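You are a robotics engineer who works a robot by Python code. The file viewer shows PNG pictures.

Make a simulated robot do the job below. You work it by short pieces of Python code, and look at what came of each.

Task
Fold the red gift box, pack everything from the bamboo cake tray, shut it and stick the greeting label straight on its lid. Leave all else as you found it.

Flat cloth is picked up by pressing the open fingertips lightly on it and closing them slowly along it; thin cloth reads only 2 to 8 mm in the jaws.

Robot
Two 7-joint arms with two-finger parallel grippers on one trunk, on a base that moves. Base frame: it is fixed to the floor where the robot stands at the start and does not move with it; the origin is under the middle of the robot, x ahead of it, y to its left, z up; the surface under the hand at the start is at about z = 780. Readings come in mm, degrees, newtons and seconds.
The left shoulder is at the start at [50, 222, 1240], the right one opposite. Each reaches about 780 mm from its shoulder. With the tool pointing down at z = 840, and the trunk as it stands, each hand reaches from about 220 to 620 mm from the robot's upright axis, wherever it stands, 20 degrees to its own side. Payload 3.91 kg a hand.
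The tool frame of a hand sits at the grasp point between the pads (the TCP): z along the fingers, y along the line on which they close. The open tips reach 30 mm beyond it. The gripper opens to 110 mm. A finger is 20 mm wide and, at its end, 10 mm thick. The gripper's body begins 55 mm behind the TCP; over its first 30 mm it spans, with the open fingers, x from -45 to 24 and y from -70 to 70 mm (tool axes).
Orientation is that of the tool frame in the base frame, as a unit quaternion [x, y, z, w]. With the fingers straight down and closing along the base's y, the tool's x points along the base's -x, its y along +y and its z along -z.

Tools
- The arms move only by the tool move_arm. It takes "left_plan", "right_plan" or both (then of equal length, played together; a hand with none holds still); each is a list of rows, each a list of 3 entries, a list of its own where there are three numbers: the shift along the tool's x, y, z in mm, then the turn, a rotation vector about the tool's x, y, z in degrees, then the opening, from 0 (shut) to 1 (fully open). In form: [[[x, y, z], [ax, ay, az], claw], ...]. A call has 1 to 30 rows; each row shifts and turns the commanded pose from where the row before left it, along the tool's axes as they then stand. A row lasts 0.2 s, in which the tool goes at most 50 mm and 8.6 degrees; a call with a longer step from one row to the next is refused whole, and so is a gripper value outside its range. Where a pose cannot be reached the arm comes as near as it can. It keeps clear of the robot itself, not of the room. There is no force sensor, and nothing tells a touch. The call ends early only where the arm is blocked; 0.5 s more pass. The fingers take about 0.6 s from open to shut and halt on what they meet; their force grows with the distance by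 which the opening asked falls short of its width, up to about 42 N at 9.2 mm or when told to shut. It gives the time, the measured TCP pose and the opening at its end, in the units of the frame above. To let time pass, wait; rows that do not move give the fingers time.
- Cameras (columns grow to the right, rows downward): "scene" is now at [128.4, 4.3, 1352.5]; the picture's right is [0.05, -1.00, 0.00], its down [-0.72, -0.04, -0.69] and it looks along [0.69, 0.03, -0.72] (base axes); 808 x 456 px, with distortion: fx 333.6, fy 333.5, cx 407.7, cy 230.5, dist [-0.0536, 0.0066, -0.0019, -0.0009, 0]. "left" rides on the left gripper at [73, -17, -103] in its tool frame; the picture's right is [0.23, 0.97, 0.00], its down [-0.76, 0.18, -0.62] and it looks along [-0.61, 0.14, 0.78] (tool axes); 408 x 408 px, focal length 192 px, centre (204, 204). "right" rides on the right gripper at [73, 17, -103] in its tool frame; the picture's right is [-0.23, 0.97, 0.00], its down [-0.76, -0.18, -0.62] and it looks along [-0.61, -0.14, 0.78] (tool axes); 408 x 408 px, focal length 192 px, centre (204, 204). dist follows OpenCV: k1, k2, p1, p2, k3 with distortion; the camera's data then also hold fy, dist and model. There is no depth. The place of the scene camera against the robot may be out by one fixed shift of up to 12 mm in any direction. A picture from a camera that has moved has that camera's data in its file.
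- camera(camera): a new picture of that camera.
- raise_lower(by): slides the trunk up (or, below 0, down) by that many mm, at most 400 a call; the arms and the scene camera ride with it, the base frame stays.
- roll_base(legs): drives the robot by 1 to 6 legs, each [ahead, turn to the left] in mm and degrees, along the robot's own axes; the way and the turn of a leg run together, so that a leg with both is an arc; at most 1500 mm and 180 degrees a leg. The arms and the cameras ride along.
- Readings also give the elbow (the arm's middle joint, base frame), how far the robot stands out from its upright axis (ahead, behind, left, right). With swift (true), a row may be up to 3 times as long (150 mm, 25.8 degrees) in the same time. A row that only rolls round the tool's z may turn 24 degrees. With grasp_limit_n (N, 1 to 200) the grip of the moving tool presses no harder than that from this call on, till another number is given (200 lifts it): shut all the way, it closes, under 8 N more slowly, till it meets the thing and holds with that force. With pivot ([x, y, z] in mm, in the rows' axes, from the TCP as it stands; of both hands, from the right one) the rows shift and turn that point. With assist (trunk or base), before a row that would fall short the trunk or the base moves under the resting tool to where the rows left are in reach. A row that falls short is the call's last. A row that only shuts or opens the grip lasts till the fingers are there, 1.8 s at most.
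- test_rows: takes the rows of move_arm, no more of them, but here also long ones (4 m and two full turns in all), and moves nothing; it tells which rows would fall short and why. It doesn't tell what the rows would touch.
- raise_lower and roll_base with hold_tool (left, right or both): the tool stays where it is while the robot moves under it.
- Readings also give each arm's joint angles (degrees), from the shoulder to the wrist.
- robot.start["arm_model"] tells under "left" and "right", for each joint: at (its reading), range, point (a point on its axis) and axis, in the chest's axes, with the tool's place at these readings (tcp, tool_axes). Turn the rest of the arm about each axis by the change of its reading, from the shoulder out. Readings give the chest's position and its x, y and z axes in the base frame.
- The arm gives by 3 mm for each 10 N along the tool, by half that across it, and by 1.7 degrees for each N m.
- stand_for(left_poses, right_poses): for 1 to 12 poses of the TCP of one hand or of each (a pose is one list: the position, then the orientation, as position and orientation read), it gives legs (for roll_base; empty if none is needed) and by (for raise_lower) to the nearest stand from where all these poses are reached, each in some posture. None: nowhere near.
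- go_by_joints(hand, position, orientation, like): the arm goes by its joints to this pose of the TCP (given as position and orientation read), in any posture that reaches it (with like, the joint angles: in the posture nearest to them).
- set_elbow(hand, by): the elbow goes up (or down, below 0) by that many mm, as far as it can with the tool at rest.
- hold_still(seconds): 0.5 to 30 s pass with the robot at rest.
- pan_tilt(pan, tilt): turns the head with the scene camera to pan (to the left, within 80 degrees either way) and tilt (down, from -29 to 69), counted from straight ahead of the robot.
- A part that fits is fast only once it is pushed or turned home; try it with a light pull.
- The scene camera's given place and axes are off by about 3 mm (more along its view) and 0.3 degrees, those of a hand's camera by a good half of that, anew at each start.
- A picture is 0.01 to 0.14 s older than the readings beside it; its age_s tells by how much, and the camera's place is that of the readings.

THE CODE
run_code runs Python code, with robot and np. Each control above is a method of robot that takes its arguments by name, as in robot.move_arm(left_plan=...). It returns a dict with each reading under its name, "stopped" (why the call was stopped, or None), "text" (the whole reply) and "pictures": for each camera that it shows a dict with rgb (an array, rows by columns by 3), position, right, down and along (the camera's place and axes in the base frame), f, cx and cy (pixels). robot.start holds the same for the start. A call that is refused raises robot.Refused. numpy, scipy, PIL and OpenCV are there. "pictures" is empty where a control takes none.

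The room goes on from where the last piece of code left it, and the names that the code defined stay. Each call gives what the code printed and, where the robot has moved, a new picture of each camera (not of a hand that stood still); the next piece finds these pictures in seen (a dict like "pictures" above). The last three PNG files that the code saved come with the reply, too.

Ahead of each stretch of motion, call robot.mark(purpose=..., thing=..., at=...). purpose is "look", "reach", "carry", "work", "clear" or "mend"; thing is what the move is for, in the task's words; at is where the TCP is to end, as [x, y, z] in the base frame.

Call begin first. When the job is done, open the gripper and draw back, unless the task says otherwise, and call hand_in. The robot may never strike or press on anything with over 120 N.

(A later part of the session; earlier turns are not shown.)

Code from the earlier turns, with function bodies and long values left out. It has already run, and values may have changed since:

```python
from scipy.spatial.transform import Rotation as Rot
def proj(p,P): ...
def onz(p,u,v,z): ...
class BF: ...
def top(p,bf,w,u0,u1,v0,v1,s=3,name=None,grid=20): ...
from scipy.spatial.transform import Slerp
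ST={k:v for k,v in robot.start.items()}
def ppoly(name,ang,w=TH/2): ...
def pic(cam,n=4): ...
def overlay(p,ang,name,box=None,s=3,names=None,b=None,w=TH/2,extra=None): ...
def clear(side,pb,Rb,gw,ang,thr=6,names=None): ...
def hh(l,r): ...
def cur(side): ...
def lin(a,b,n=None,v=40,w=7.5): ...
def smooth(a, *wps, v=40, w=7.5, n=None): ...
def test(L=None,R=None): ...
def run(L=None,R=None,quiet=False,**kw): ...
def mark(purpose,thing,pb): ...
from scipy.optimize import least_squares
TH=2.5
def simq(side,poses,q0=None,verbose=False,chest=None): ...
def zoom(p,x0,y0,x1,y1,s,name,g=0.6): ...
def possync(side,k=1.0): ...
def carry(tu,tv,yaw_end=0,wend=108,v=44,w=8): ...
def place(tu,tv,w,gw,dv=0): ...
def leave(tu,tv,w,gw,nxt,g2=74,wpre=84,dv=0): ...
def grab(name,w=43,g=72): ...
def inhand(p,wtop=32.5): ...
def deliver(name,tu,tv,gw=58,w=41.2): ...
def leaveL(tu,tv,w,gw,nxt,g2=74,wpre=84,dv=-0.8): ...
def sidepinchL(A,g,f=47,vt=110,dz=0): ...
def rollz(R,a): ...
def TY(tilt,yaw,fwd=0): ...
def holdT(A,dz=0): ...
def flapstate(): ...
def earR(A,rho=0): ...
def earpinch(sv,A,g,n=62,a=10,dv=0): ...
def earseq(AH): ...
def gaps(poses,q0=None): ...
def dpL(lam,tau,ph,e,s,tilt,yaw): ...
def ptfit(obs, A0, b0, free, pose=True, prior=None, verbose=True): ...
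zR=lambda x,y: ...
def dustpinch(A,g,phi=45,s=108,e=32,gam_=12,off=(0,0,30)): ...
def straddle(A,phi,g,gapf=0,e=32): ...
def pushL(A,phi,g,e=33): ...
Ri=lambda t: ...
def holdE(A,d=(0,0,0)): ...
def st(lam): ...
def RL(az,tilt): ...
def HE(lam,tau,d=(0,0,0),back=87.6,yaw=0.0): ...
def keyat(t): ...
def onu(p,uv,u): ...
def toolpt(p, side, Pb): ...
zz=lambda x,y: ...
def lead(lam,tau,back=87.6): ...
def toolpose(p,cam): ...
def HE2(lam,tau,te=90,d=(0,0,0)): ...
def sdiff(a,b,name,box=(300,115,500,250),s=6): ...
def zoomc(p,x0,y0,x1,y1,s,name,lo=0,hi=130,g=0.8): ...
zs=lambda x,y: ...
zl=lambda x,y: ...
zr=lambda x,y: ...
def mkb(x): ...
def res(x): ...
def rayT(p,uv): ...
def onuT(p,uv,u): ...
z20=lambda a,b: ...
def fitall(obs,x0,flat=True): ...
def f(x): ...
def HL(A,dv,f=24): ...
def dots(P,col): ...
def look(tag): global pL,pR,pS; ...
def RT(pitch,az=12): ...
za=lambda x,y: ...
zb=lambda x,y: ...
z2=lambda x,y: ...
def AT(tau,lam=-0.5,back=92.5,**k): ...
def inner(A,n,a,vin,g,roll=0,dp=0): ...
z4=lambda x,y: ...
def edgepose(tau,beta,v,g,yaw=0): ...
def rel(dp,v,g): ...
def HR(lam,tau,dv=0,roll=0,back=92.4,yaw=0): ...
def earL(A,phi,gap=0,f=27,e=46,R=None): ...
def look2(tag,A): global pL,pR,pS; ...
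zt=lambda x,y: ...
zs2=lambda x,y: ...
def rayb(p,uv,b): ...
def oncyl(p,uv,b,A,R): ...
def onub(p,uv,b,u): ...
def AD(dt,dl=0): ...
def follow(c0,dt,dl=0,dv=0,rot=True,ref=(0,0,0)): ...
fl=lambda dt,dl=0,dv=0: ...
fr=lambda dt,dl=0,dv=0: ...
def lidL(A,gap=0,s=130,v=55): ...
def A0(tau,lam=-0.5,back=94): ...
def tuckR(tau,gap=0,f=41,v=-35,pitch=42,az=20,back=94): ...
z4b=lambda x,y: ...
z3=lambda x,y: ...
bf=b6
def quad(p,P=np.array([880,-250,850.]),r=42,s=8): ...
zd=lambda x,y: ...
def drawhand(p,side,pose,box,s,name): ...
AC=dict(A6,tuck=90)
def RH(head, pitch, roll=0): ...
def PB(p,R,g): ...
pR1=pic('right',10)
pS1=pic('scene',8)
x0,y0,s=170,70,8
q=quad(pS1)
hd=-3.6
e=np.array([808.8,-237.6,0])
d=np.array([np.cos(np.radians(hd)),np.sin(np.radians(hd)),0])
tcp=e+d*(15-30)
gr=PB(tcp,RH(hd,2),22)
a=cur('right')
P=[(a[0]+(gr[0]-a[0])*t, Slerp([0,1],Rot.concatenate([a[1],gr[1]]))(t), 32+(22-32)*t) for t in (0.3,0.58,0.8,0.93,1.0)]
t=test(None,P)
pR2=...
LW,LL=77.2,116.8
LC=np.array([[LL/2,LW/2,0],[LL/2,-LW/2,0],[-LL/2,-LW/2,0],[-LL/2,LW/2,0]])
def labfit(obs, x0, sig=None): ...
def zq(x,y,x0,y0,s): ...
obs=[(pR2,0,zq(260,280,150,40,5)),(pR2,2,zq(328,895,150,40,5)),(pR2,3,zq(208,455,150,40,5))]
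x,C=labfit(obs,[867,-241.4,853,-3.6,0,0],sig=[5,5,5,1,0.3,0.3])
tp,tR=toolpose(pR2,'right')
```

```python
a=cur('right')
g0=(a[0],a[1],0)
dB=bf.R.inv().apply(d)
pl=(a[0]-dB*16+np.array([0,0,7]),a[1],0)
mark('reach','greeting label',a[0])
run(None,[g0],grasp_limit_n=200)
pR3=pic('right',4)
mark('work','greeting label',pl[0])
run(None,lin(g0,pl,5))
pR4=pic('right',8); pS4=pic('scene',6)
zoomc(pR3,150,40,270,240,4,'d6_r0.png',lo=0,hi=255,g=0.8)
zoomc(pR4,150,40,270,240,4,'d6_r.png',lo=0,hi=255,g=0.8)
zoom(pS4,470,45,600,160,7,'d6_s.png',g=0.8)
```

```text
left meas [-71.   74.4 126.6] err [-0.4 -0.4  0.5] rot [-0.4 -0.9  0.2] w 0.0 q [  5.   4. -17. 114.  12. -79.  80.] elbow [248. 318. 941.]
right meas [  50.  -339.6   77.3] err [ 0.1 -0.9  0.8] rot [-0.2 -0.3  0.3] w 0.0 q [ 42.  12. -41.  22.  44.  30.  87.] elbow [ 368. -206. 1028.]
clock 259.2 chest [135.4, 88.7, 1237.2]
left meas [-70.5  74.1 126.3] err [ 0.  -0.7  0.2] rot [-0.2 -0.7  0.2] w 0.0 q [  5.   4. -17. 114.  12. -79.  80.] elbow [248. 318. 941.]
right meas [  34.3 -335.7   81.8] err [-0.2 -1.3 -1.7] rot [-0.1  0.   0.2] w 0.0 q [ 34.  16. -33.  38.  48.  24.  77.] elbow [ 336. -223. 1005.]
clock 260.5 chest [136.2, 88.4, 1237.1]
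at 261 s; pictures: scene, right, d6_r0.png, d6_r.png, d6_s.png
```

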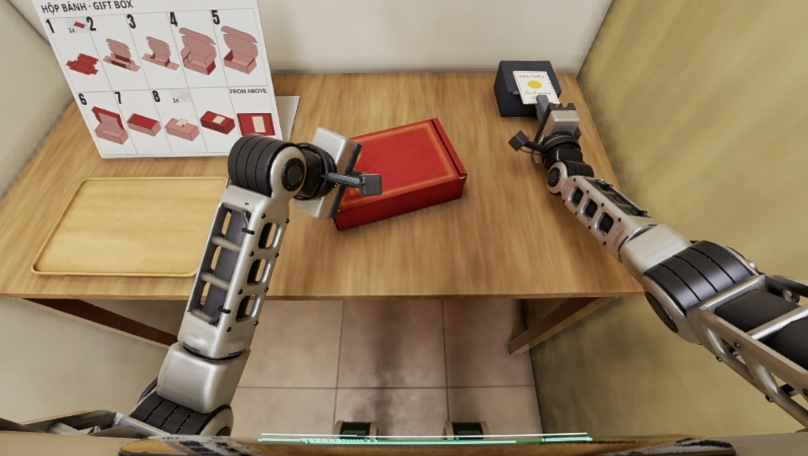

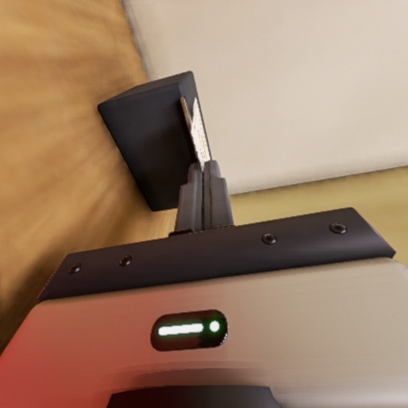

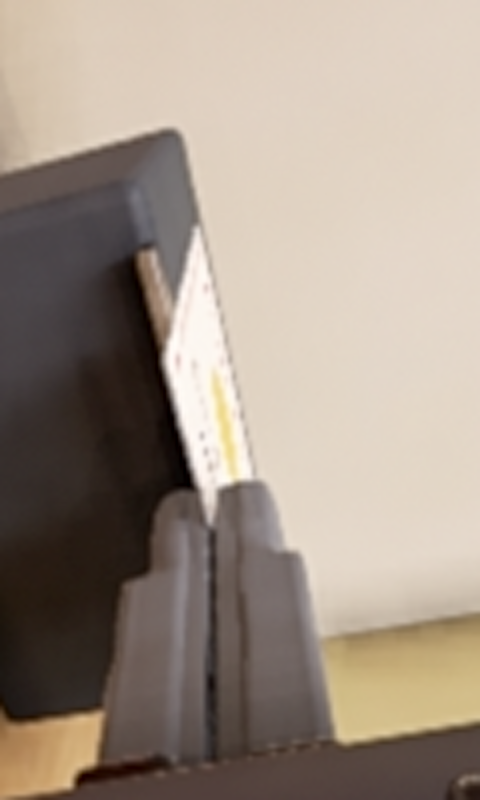

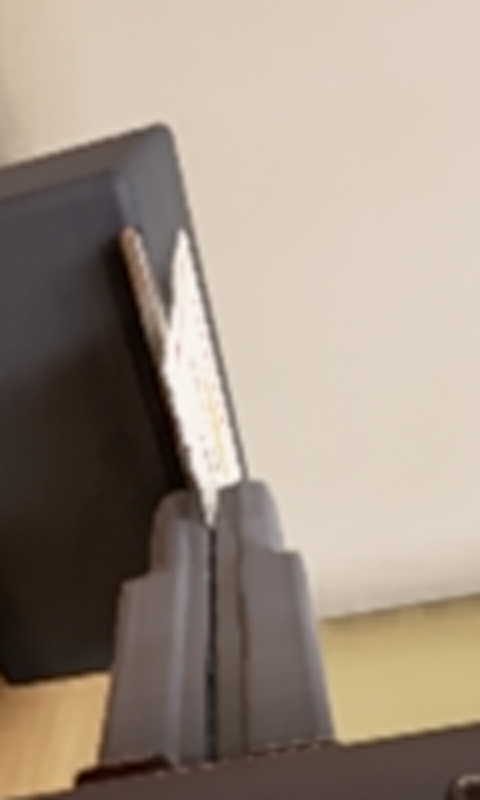

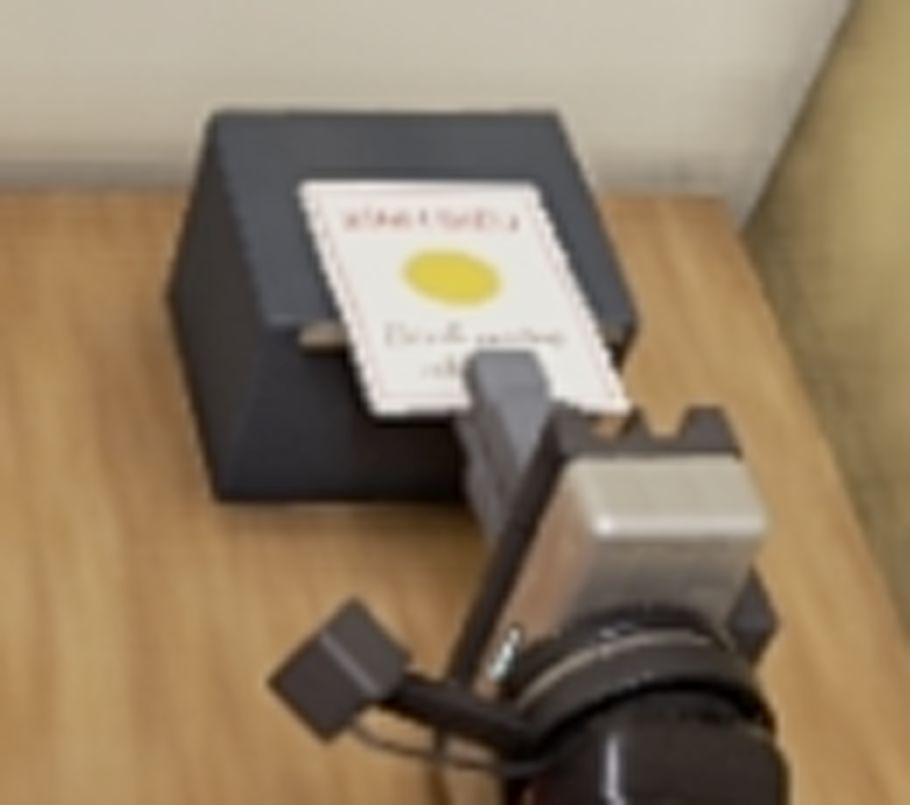

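```python
pS=pic('scene',10); pL=pic('left',10)
overlay(pS,AC,'d7_s.png',box=(320,105,480,240),s=7,names=['lid','tuck','spineR','sideR','spineL'])
overlay(pL,AC,'d7_l.png',box=(70,0,310,240),s=4,names=['lid','tuck','spineR','spineL'])
top(pS,bf,70.5,-110,110,-140,140,4,'d7_top.png')
for k in ['lid','tuck','spineR','spineL']: print(k,ppoly(k,AC,TH/2).round(1).tolist())
print(TH)
```

```text
lid [[75.6, -109.0, 69.2], [75.6, 109.0, 69.2], [-80.9, 109.0, 69.5], [-80.9, -109.0, 69.5]]
tuck [[-80.9, -121.0, 69.5], [-80.9, 121.0, 69.5], [-81.0, 121.0, 1.0], [-81.0, -121.0, 1.0]]
spineR [[-74.0, -124.4, 69.8], [74.0, -124.4, 69.8], [74.0, -114.4, 69.8], [-74.0, -114.4, 69.8]]
spineL [[-74.0, 124.4, 69.8], [74.0, 124.4, 69.8], [74.0, 114.4, 69.8], [-74.0, 114.4, 69.8]]
2.5
at 261 s; pictures: d7_s.png, d7_l.png, d7_top.png
```

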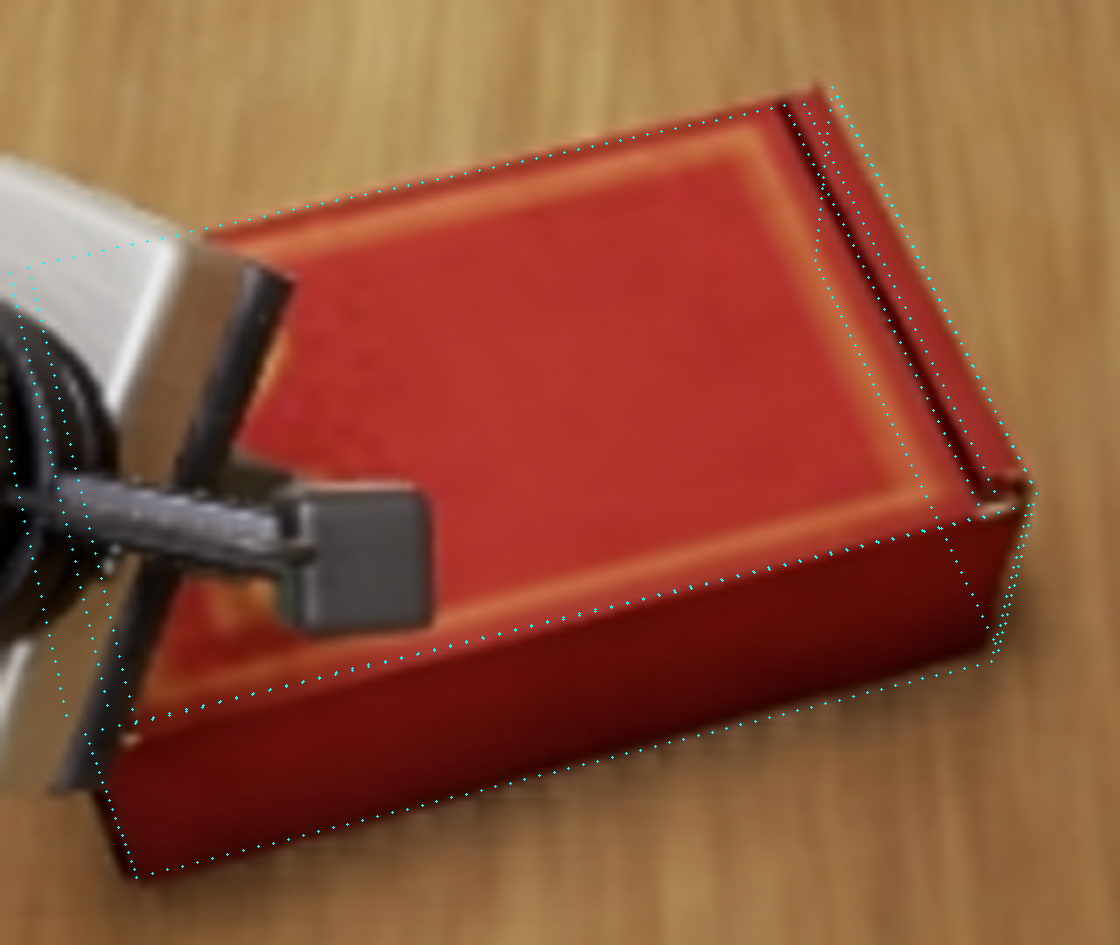

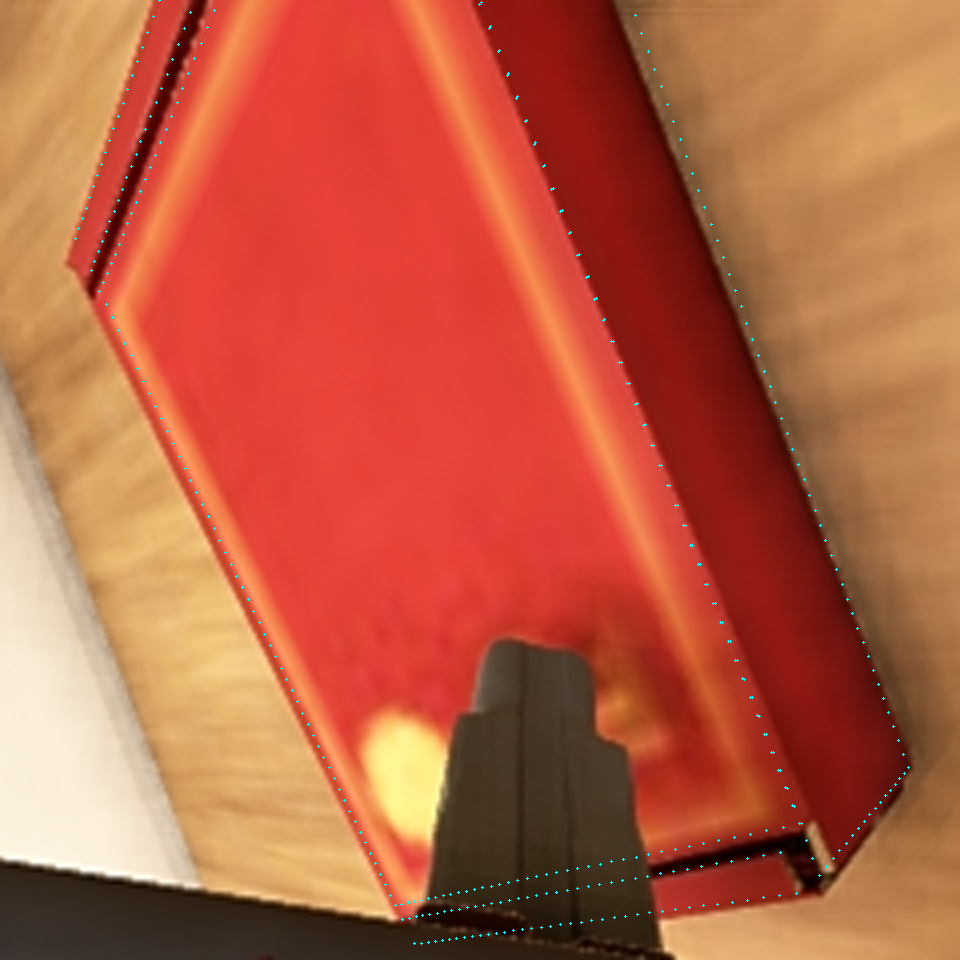

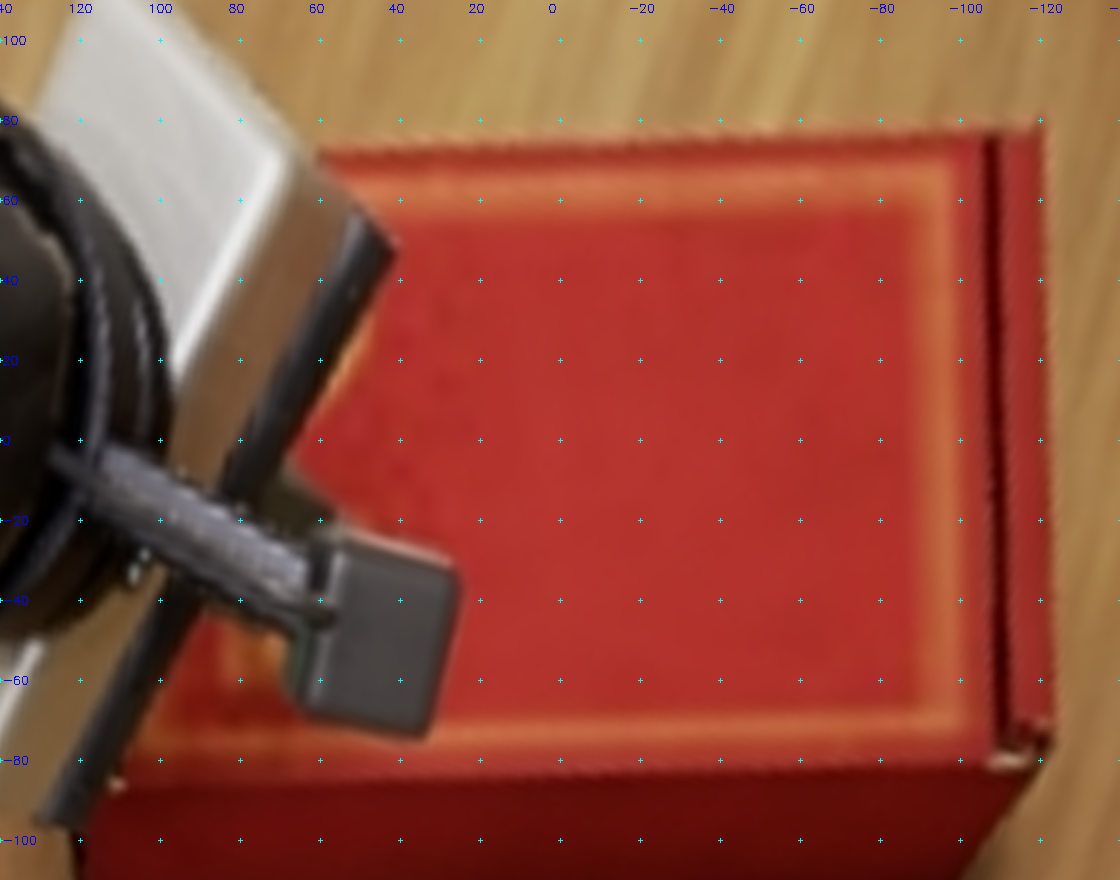

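```python
b7=BF(*bf.W([-1.5,2.3,0])[:2],bf.yaw+1.35,780.); bf=b7
print(bf.yaw,bf.W([0,0,0]))
def RB(head,pitch,roll=0): return RH(head,pitch,roll)   # same form, used in the box frame
a=cur('right')
hov=(np.array([-77.5,-21,112.]),RB(0,7),0)
S=Slerp([0,1],Rot.concatenate([a[1],hov[1]]))
w1=(bf.B([735,-225,893]),S(0.1),0)
w2=(bf.B([640,-120,905]),S(0.5),0)
w3=(bf.B([604,0,900]),S(0.9),0)
P=smooth(a,w1,w2,w3,hov,v=28,w=7.5)
P=P[:-1]+[(P[-2][0]*0.35+hov[0]*0.65,hov[1],0),hov]
cl=[clear('right',p[0],p[1],p[2],AC,thr=15) for p in P]; print(cl)
print([hh(cur('left'),p) for p in P[-4:]])
for p in P: print(bf.W(p[0]).round(),end=' ')
o=simq('right',P)
t=test(None,P)
```

```text
13.483972995480652 [671.89230109  85.92049457 780.        ]
[[], [], [], [], [], [], [], [], [], [], [], [], [], [], []]
[(31.0, 'cam', 'cam'), (28.8, 'cam', 'cam'), (31.2, 'cam', 'cam'), (32.8, 'cam', 'cam')]
[ 756. -232.  882.] [ 735. -225.  893.] [ 716. -213.  897.] [ 695. -196.  900.] [ 675. -176.  903.] [ 657. -153.  904.] [ 644. -130.  905.] [ 635. -106.  905.] [627. -81. 904.] [619. -56. 903.] [612. -30. 902.] [605.  -4. 900.] [601.  21. 897.] [601.  38. 894.] [601.  47. 892.] right wallgap [95, 99, 107, 120, 137, 154, 170, 185, 199, 213, 226, 238, 251, 257, 262] maxerr 0.1 qmin [-12. -15. -23.  56.  33.  -8.  38.] qmax [24. 18. -5. 98. 52. 15. 65.] end [-11. -15. -16.  93.  33.  -5.  38.]
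test 15 rows: every row is in reach
at 261 s; pictures: scene
```

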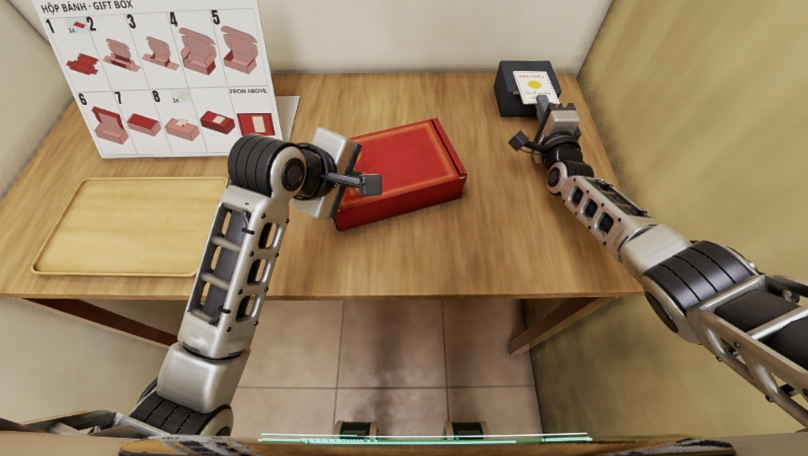

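```python
pR4=pic('right',10); pS4=pic('scene',10)
zoomc(pR4,175,85,225,180,10,'d8_r.png',lo=0,hi=255,g=1.0)
q=quad(pS4,np.array([865.,-245,856])); print(q)
tp,tR=toolpose(pR4,'right')
Ct=np.array([[37.5,0,133.9],[-39.7,0,133.9],[-39.7,0,17.1],[37.5,0,17.1]])
for dy in (0,-3,-6):
    C2=Ct.copy(); C2[:2,1]+=dy
    print(dy,((proj(pR4,bf.W(tp+tR.apply(C2)))-[175,85]+0.5)*10).round().tolist(), bf.W(tp+tR.apply(C2))[:,2].round(1))
```

```text
[[511.9187   70.40302]
 [545.3916   71.04019]
 [559.7197  102.96161]
 [523.19946 102.76496]]
0 [[227.0, 117.0], [370.0, 750.0], [411.0, 1343.0], [176.0, 460.0]] [857.5 857.8 861.9 861.6]
-3 [[201.0, 124.0], [348.0, 754.0], [411.0, 1343.0], [176.0, 460.0]] [854.5 854.8 861.9 861.6]
-6 [[175.0, 131.0], [326.0, 759.0], [411.0, 1343.0], [176.0, 460.0]] [851.5 851.8 861.9 861.6]
at 261 s; pictures: d8_r.png
```

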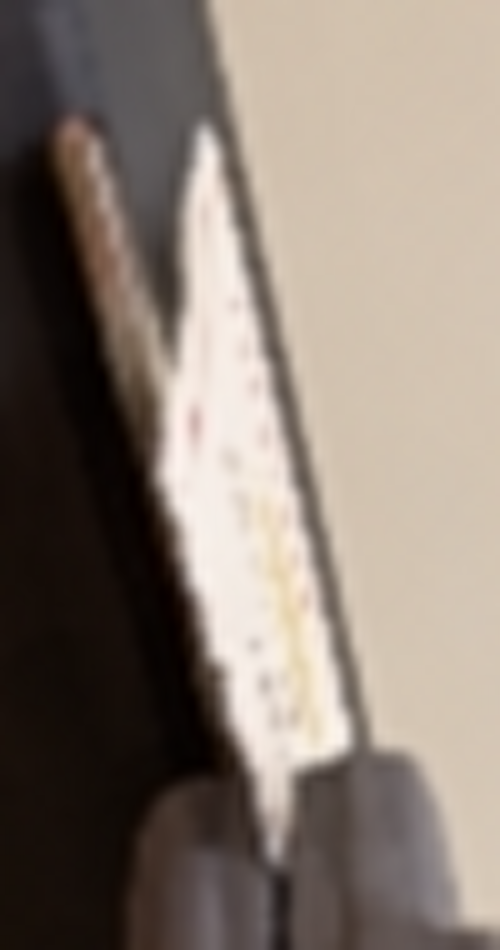

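```python
mark('carry','greeting label',hov[0])
run(None,P[:4])
pR5=pic('right',10); pS5=pic('scene',8)
zoomc(pR5,150,70,250,190,8,'d9_r.png',lo=0,hi=255,g=1.0)
zoom(pS5,470,45,610,185,7,'d9_s.png',g=0.8)
tp,tR=toolpose(pR5,'right')
for dy in (0,-3,-6):
    C2=Ct.copy(); C2[:2,1]+=dy
    print(dy,((proj(pR5,bf.W(tp+tR.apply(C2)))-[150,70]+0.5)*8).round().tolist())
```

```text
left meas [-67.5  73.5 126.5] err [-0.2 -0.6  0.4] rot [-0.2 -0.7  0.2] w 0.0 q [  5.   4. -17. 114.  12. -79.  80.] elbow [248. 318. 941.]
right meas [ -43.7 -280.5  118.8] err [-0.4 -0.6 -1.3] rot [-0.1  0.1 -0.2] w 0.0 q [ 8. 11. -8. 80. 50.  1. 52.] elbow [ 217. -199.  949.]
clock 261.8 chest [135.9, 88.4, 1237.2]
0 [[382.0, 213.0], [496.0, 720.0], [529.0, 1194.0], [341.0, 488.0]]
-3 [[361.0, 219.0], [478.0, 723.0], [529.0, 1194.0], [341.0, 488.0]]
-6 [[340.0, 225.0], [461.0, 727.0], [529.0, 1194.0], [341.0, 488.0]]
at 262 s; pictures: scene, right, d9_r.png, d9_s.png
```

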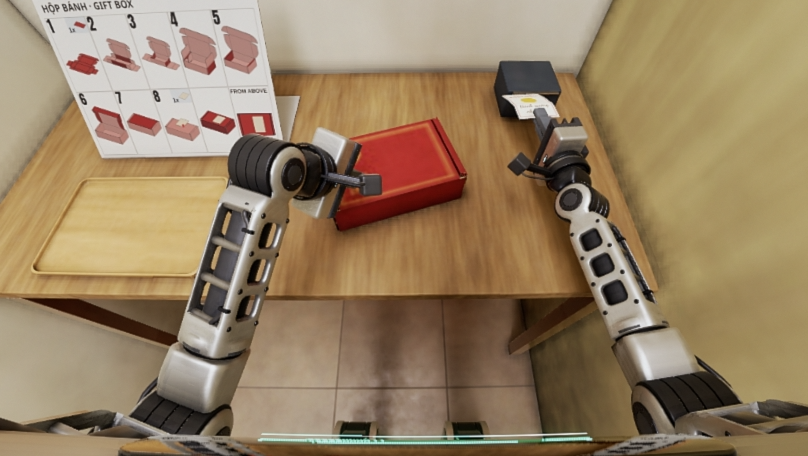

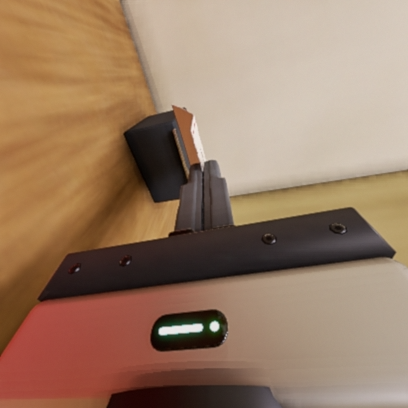

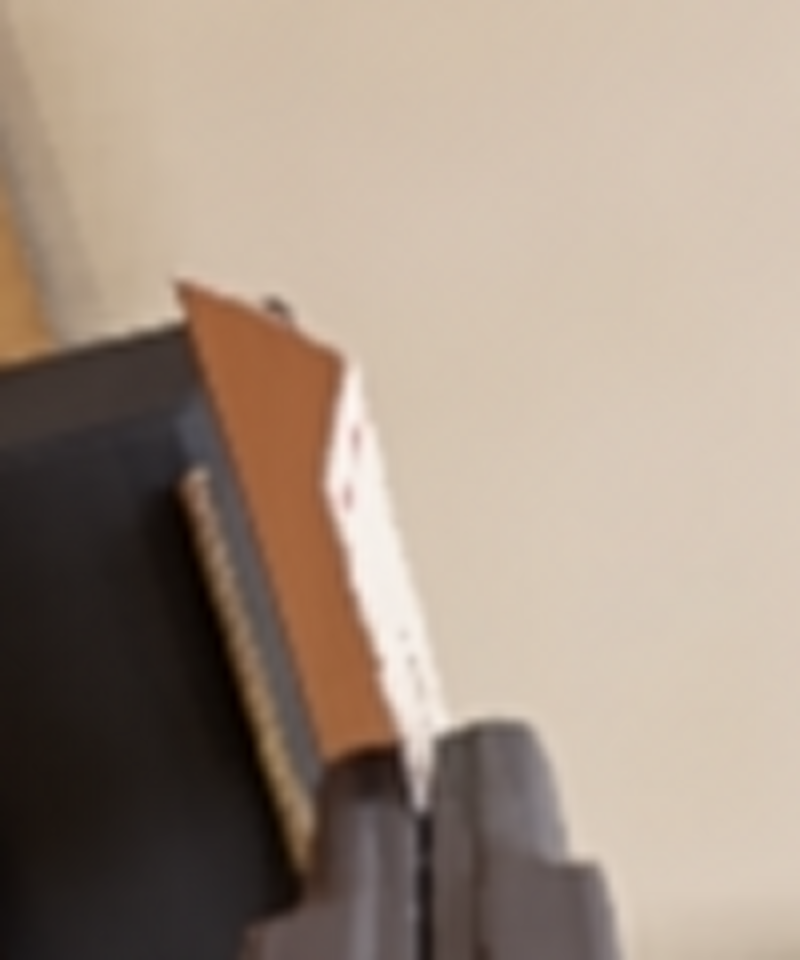

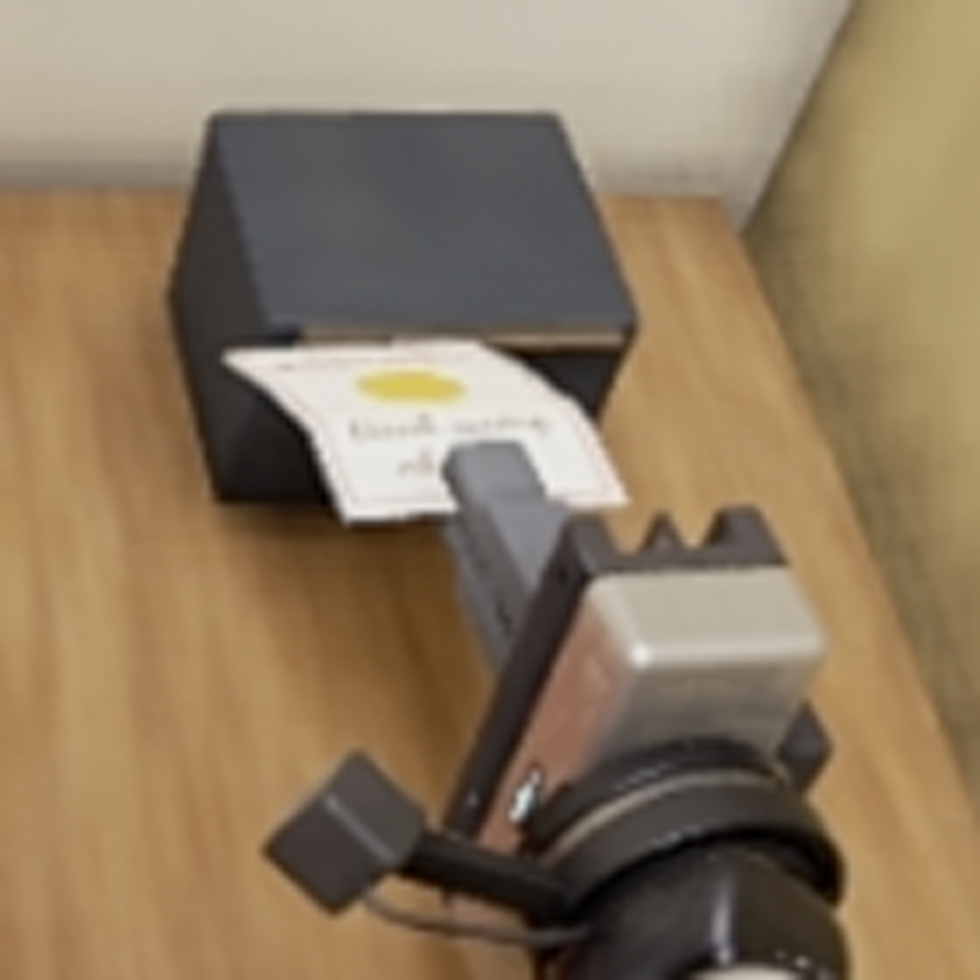

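```python
def labshape(x):
    # x: dx, dy, dz(near edge), yaw, roll, a0,a1,a2 (segment angles below the tool axis), L ; tool frame, returns (4 stations,2 sides,3)
    dx,dy,dz,yw,rl,a0,a1,a2,L=x
    pts=[np.zeros(3)]
    for an in (a0,a1,a2): pts.append(pts[-1]+L/3*np.array([0,-np.sin(np.radians(an)),np.cos(np.radians(an))]))
    Q=np.array([[p+[LW/2,0,0],p-[LW/2,0,0]] for p in pts])
    return Rot.from_euler('yz',[yw,rl],degrees=True).apply(Q.reshape(-1,3)).reshape(4,2,3)+[dx,dy,dz]
tp,tR=toolpose(pR5,'right')
obs=[(pR5,(0,0),zq(325,488,150,70,8)),(pR5,(1,0),zq(347,358,150,70,8)),(pR5,(3,0),zq(177,281,150,70,8)),
     (pS5,(0,0),zq(345,522,470,45,7)),(pS5,(0,1),zq(631,501,470,45,7)),(pS5,(3,0),zq(220,354,470,45,7)),(pS5,(3,1),zq(478,340,470,45,7)),(pS5,(1,0),zq(310,430,470,45,7)),(pS5,(1,1),zq(578,403,470,45,7))]
x0=np.array([-1,-0.5,17,0,0,0,20,35,116.8,0,0,0]); sg=np.array([3,2,3,2,2,3,30,30,1,3,3,3])
def res(x):
    Q=labshape(x[:9]); r=[]
    for p,(i,j),uv in obs:
        r.append(proj(p,bf.W(tp+tR.apply(Q[i,j]))+(x[9:] if p is pS5 else 0))-np.array(uv))
    return np.r_[np.concatenate(r)*2,(x-x0)/sg]
s=least_squares(res,x0); print(s.x.round(1),(s.fun[:2*len(obs)]/2).round(1).reshape(-1,2).tolist())
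XL=s.x[:9].copy(); Q=labshape(XL); print(Q.round(1)); print((tp+tR.apply(Q.reshape(-1,3))).round(1))
print(((proj(pR5,bf.W(tp+tR.apply(Q[:,0])))-[150,70]+0.5)*8).round())
print(np.degrees(np.arcsin(-tR.apply([0,0,1])[2])))
```

```text
[-5.000e-01 -1.000e-01  1.620e+01 -1.000e-01 -1.600e+00 -1.000e-01  9.600e+00  3.270e+01  1.169e+02 -1.000e+00  2.100e+00 -3.100e+00] [[-0.2, -0.0], [0.1, 0.1], [0.1, -0.1], [0.1, -0.2], [0.1, -0.2], [0.3, 0.4], [-0.4, -0.2], [-0.6, -0.4], [0.7, 0.6]]
[[[ 38.1  -1.2  16.2]
  [-39.1   0.9  16.1]]

 [[ 38.   -1.1  55.2]
  [-39.2   1.   55.1]]

 [[ 37.8  -7.5  93.6]
  [-39.4  -5.4  93.5]]

 [[ 37.2 -28.6 126.4]
  [-40.  -26.5 126.3]]]
[[ -18.5 -247.9  117.7]
 [ -36.  -323.1  120. ]
 [  19.3 -256.8  115.5]
 [   1.9 -332.   117.9]
 [  56.3 -265.6  106.9]
 [  38.9 -340.8  109.2]
 [  86.9 -273.4   83.9]
 [  69.4 -348.6   86.3]]
[[324. 488.]
 [347. 359.]
 [310. 290.]
 [178. 280.]]
3.280191061367006
at 262 s; pictures: none, as the robot has not moved
```

```python
obs+= [(pS5,(2,0),zq(268,385,470,45,7)),(pS5,(2,1),zq(535,366,470,45,7)),(pR5,(2,0),zq(265,313,150,70,8))]
s=least_squares(res,x0); np.set_printoptions(suppress=True); print(s.x.round(1),(s.fun[:2*len(obs)]/2).round(1).reshape(-1,2).tolist())
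XL=s.x[:9].copy(); Q=labshape(XL); print(Q.mean(1).round(1))
a=cur('right')
hov=(np.array([-68.,-21.5,119.]),RB(0,3.5),0)
S=Slerp([0,1],Rot.concatenate([a[1],hov[1]]))
w2=(bf.B([648,-115,912]),S(0.45),0)
w3=(bf.B([616,0,908]),S(0.9),0)
P=smooth(a,w2,w3,hov,v=27,w=7.5)
P=[(a[0]*0.45+P[0][0]*0.55,a[1],0)]+P[:-1]+[(P[-2][0]*0.35+hov[0]*0.65,hov[1],0),hov]
cl=[clear('right',p[0],p[1],p[2],AC,thr=15) for p in P]; print(cl)
print([hh(cur('left'),p) for p in P[-5:]])
for p in P: print(p[0].round(),(p[0]+p[1].apply(Q[3].mean(0))).round())
o=simq('right',P)
t=test(None,P)
```

```text
[ -0.5  -0.   16.2  -0.3  -1.7  -0.2  18.4  23.8 116.5  -1.    1.7  -3.5] [[-0.2, -0.1], [0.2, 0.3], [0.1, 0.3], [0.2, -0.1], [0.2, -0.1], [0.5, 0.3], [-0.2, -0.2], [-0.3, -0.3], [1.0, 0.7], [-0.5, -0.2], [-0.8, -0.2], [-0.2, -0.4]]
[[ -0.5  -0.   16.2]
 [ -0.7   0.1  55.1]
 [ -1.3 -12.1  91.9]
 [ -2.  -27.8 127.4]]
[[], [], [], [], [], [], [], [], [], [], [], []]
[(45.8, 'cam', 'cam'), (29.5, 'cam', 'cam'), (26.5, 'cam', 'cam'), (30.1, 'cam', 'cam'), (32.0, 'cam', 'cam')]
[ -49. -266.  123.] [  73. -296.   88.]
[ -53. -255.  125.] [  69. -282.   90.]
[ -62. -230.  129.] [  61. -253.   94.]
[ -68. -205.  132.] [  56. -224.   96.]
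[ -71. -179.  132.] [  54. -195.   97.]
[ -72. -153.  132.] [  53. -166.   96.]
[ -73. -126.  131.] [  52. -137.   95.]
[-74. -99. 130.] [  51. -107.   94.]
[-74. -73. 128.] [ 51. -78.  93.]
[-72. -47. 125.] [ 53. -51.  89.]
[-70. -30. 121.] [ 56. -32.  85.]
[-68. -22. 119.] [ 58. -23.  83.]
right wallgap [136, 135, 148, 160, 173, 186, 199, 211, 223, 235, 241, 247] maxerr 0.0 qmin [ -9. -12. -19.  83.  36.  -6.  40.] qmax [ 5.  9. -6. 96. 48.  0. 51.] end [ -8. -12. -19.  91.  36.   0.  40.]
test 12 rows: every row is in reach
at 262 s; pictures: scene
```

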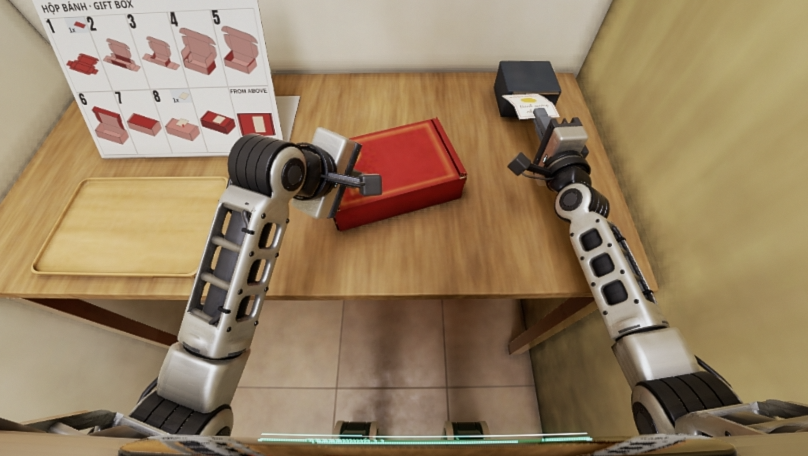

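```python
P=[(p[0]+[0,0,2.0*min(1,i/3)],p[1],0) for i,p in enumerate(P)]
mark('carry','greeting label',P[-1][0])
run(None,P)
pR6=pic('right',10); pS6=pic('scene',10); pL6=pic('left',10)
zoomc(pR6,130,60,250,190,7,'d10_r.png',lo=0,hi=255,g=1.0)
zoom(pS6,325,105,480,240,7,'d10_s.png',g=1.0)
zoom(pL6,70,0,310,240,4,'d10_l.png',g=1.0)
```

```text
left meas [-67.6  73.5 126.5] err [-0.3 -0.7  0.4] rot [-0.2 -0.7  0.2] w 0.0 q [  5.   4. -17. 114.  12. -79.  80.] elbow [248. 316. 942.]
right meas [-67.7 -23.  120. ] err [ 0.3 -1.5 -1. ] rot [ 0.1  0.2 -0.1] w 0.0 q [  2.   6. -40.  91. 102.  22.  -4.] elbow [ 190. -161.  940.]
clock 265.6 chest [135.8, 88.4, 1236.9]
at 266 s; pictures: scene, right, d10_r.png, d10_s.png, d10_l.png
```

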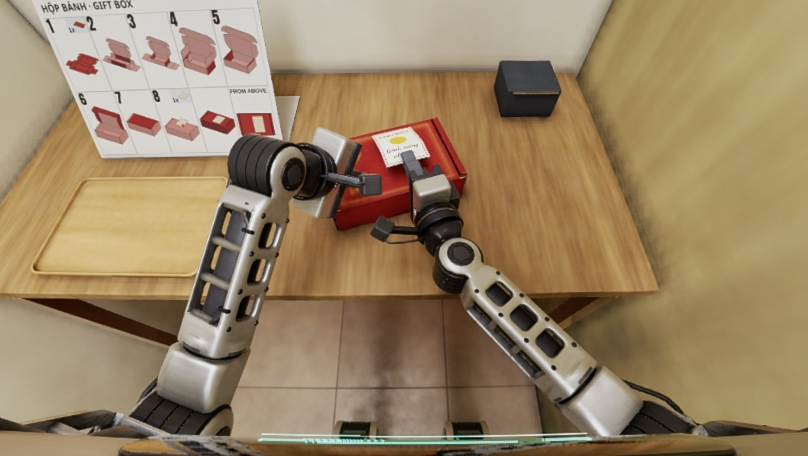

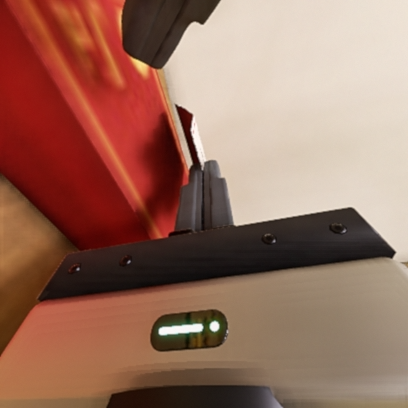

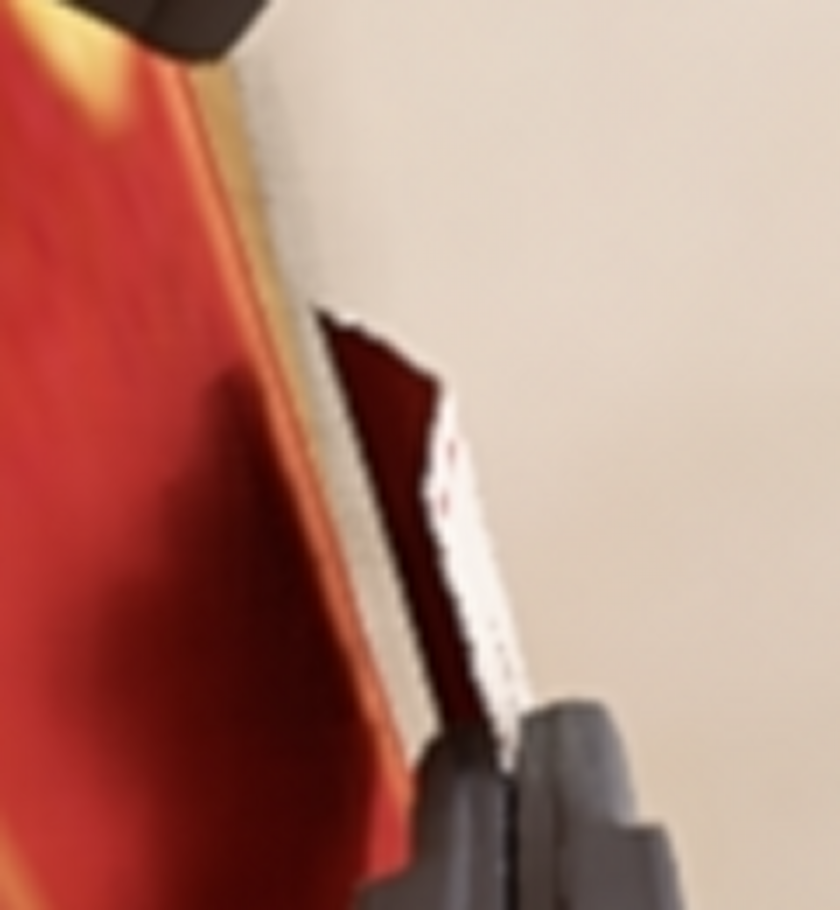

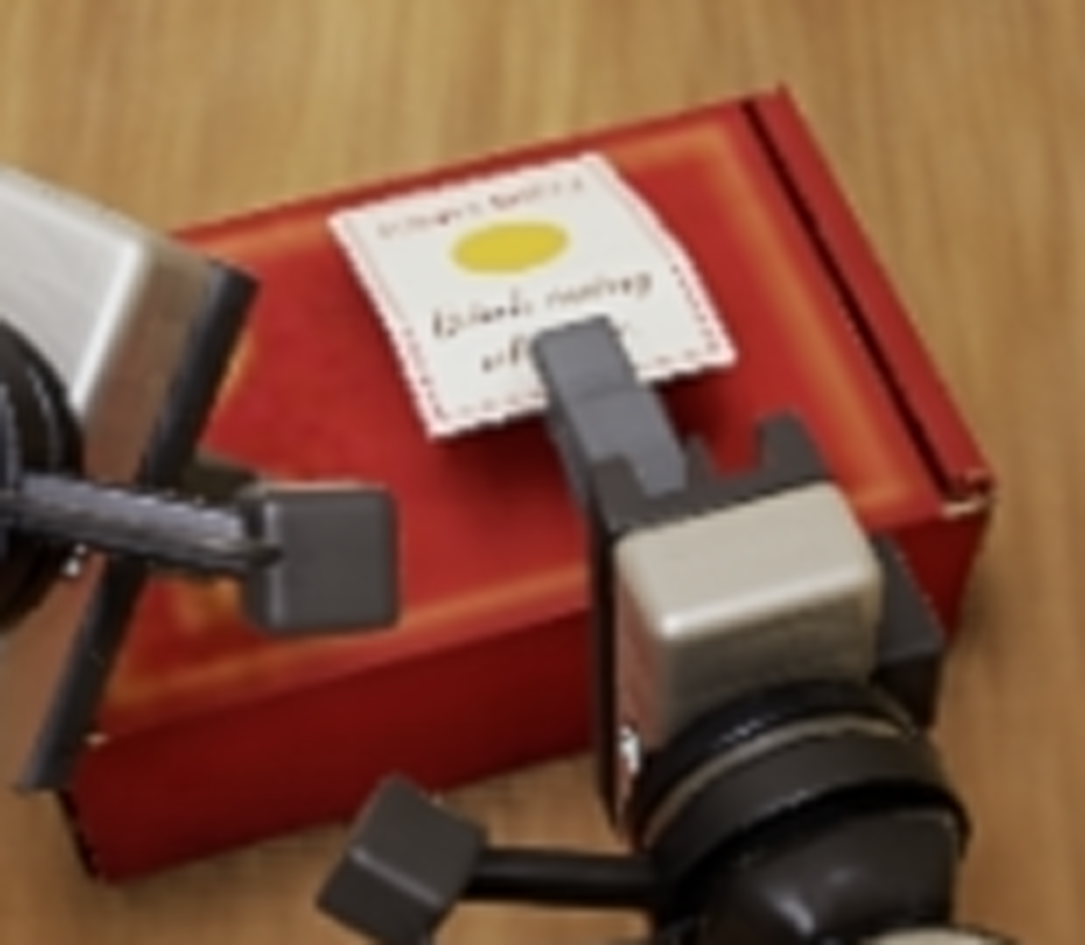

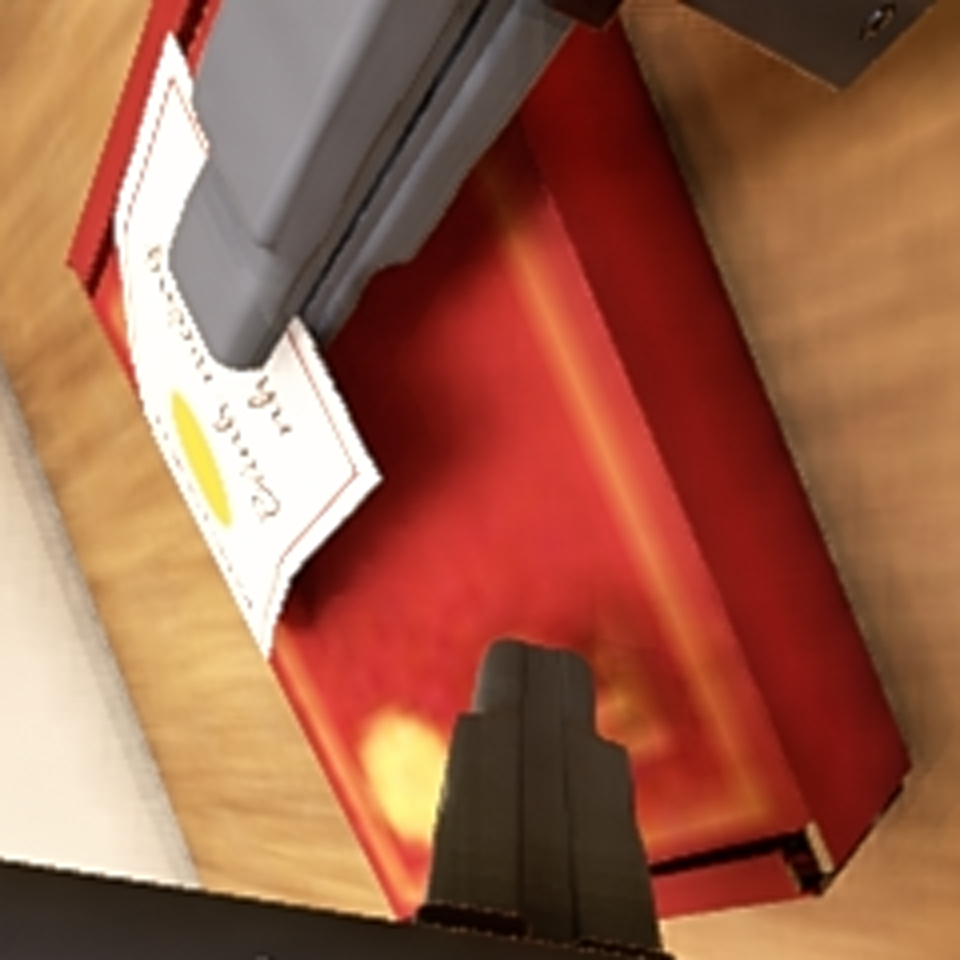

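```python
zS=lambda x,y: zq(x,y,325,105,7); zL=lambda x,y: zq(x,y,70,0,4); zR=lambda x,y: zq(x,y,130,60,7)
tp,tR=toolpose(pR6,'right'); print(tp,np.degrees((tR*cur('right')[1].inv()).as_rotvec()))
PC={'S':pS6,'L':pL6,'R':pR6}
lo=[('S',(0,0),zS(432,439)),('S',(0,1),zS(737,359)),('S',(3,0),zS(327,217)),('S',(3,1),zS(597,152)),('S',(1,1),zS(684,255)),
    ('L',(0,0),zL(383,478)),('L',(0,1),zL(170,33)),('L',(1,0),zL(291,580)),('L',(3,0),zL(270,660)),('L',(1,1),zL(113,226)),
    ('R',(3,0),zR(316,310)),('R',(1,0),zR(441,383)),('R',(0,0),zR(424,492))]
UB,UF=76.8,-82.1
bo=[('S',(UB,-109),zS(738,100)),('S',(UF,-109),zS(941,512)),('L',(UB,-109),zL(92,298)),('L',(UF,109),zL(806,826))]
ln=[('S','u',UB,[zS(190,232),zS(300,207),zS(680,115)]),('S','u',UF,[zS(200,717),zS(560,618),zS(900,525)]),
    ('L','u',UF,[zL(545,190),zL(660,470),zL(780,765)]),('L','u',UB,[zL(120,357),zL(300,725),zL(390,905)]),('R','u',UB,[zR(186,75),zR(300,450),zR(408,785)])]
def camadj(p,t,r):
    p=dict(p); p['position']=np.array(p['position'])+t; R=Rot.from_rotvec(np.radians(r))
    for k in('right','down','along'): p[k]=R.apply(p[k])
    return p
x0=np.r_[XL,0,0,0,70.5,np.zeros(18)]
sg=np.r_[2,1,2,1.5,1.5,2,10,10,0.7, 5,5,2,1.5, 3,3,3,.3,.3,.3, 2,2,2,.4,.4,.4, .7,.7,.7,.2,.2,.2]
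def mk(x):
    b=BF(*bf.W([x[9],x[10],0])[:2],bf.yaw+x[11],780.)
    C={k:camadj(PC[k],x[13+6*i:16+6*i],x[16+6*i:19+6*i]) for i,k in enumerate('SLR')}
    return b,C,bf.W(tp+tR.apply(labshape(x[:9]).reshape(-1,3))).reshape(4,2,3)
def res(x):
    b,C,Q=mk(x); r=[proj(C[k],Q[ij])-np.array(uv) for k,ij,uv in lo]
    r+=[proj(C[k],b.W([p[0],p[1],x[12]]))-np.array(uv) for k,p,uv in bo]
    for k,ax,val,pts in ln:
        for uv in pts:
            X=b.B(onz(C[k],uv[0],uv[1],780+x[12])); X[0]=val
            A_,B_=proj(C[k],b.W(X)),proj(C[k],b.W(X+[0,5,0])); t=(B_-A_)/np.linalg.norm(B_-A_); dlt=np.array(uv)-A_
            r.append([t[0]*dlt[1]-t[1]*dlt[0]])
    return np.r_[np.concatenate(r)/0.5,(x-x0)/sg]
s=least_squares(res,x0); print(s.x[:13].round(2),s.x[13:].round(2).reshape(3,6)); print((s.fun[:-len(x0)]*0.5).round(1))
b,C,Q=mk(s.x); Qb=b.B(Q.reshape(-1,3)).reshape(4,2,3); print(Qb.round(1).tolist()); print(Qb.mean(1).round(1))
dv=(Qb[:,0]-Qb[:,1]).mean(0); print('skew',np.degrees(np.arctan2(-dv[0],dv[1])))
```

```text
[-66.54322961 -22.54336641 118.0841372 ] [0.11643673 0.22723157 0.06951097]
[  0.28  -0.58  15.27  -0.04  -0.37  -0.75   2.1   34.96 117.39   3.86  -1.16  -0.96  70.91] [[ 0.49 -0.47  4.47  0.47 -0.06 -0.42]
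 [ 1.49  0.29  0.75  0.29  0.09 -0.1 ]
 [-0.14 -0.07 -0.16  0.04 -0.3   0.21]]
[-0.  -0.1  0.3 -0.2 -0.5  0.5 -0.3  0.2 -0.  -0.5 -0.5  1.3 -0.4  0.3  0.4 -0.5 -0.3  0.4  0.3 -1.6 -0.3 -0.6  0.4 -0.1 -0.6  0.6 -0.1  0.5  0.7  0.7  0.2  1.1 -0.6 -0.4 -0.4 -0.5  0.2 -0.8 -0.2
  0.5  0.8  0.3 -0.1 -0.1  0.2 -0.  -0.1 -0.7 -0.4]
[[[-55.5, 16.6, 116.3], [-54.2, -60.6, 116.7]], [[-16.5, 17.3, 114.3], [-15.1, -59.9, 114.7]], [[22.5, 18.0, 110.3], [23.8, -59.2, 110.7]], [[53.0, 18.4, 85.9], [54.4, -58.8, 86.2]]]
[[-54.8 -22.  116.5]
 [-15.8 -21.3 114.5]
 [ 23.1 -20.6 110.5]
 [ 53.7 -20.2  86.1]]
skew 1.0195343101376149
at 266 s; pictures: none, as the robot has not moved
```

```python
from scipy.ndimage import map_coordinates
def edgeline(p,w,ax,val,rng,chan,half=5,sign=0,frame=None,step=2):
    # edge at coordinate ax=val on plane w, running along the other axis over rng; returns value at 0 and slope (deg)
    fr=frame or bf; im=chan(p['rgb'].astype(float)); ts=np.arange(rng[0],rng[1]+.1,step); ds=np.arange(-half,half+.01,0.1); out=[]
    for t in ts:
        Pq=np.zeros((len(ds),3)); Pq[:,2]=w; Pq[:,ax]=val+ds; Pq[:,1-ax]=t
        uv=proj(p,fr.W(Pq)); v=map_coordinates(im,[uv[:,1],uv[:,0]],order=1); g=np.gradient(v)
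        g=g*sign if sign else np.abs(g); g=np.clip(g-0.3*g.max(),0,None)
        out.append((g*ds).sum()/g.sum()+val)
    out=np.array(out); k=np.polyfit(ts,out,1); r=out-np.polyval(k,ts)
    yaw=np.degrees(np.arctan(k[0]))*(-1 if ax==0 else 1)
    return round(float(np.polyval(k,ts.mean())),1),round(float(yaw),2),round(float(r.std()),2)
G=lambda a:a[...,1]; Rr=lambda a:a[...,0]; Bl=lambda a:a[...,2]
top(pS6,bf,116.5,-110,60,-100,60,5,'d11_s.png'); top(pL6,bf,116.5,-110,60,-100,60,5,'d11_l.png')
print('S lid back',edgeline(pS,70.5,0,75.5,(-100,50),G,sign=1),'front',edgeline(pS,70.5,0,-82,(-100,100),Rr,sign=1,half=4))
print('L lid back',edgeline(pL,70.5,0,79,(-100,90),G,sign=1,half=6),'front',edgeline(pL,70.5,0,-80.5,(-30,100),Rr,sign=1,half=4))
zoom(pL6,90,100,180,180,11,'d11_z.png',g=1.0)
```

```text
S lid back (75.8, 0.37, 0.26) front (-82.0, 0.19, 0.22)
L lid back (80.2, 0.08, 0.29) front (-79.9, 0.06, 0.1)
at 266 s; pictures: d11_s.png, d11_l.png, d11_z.png
```

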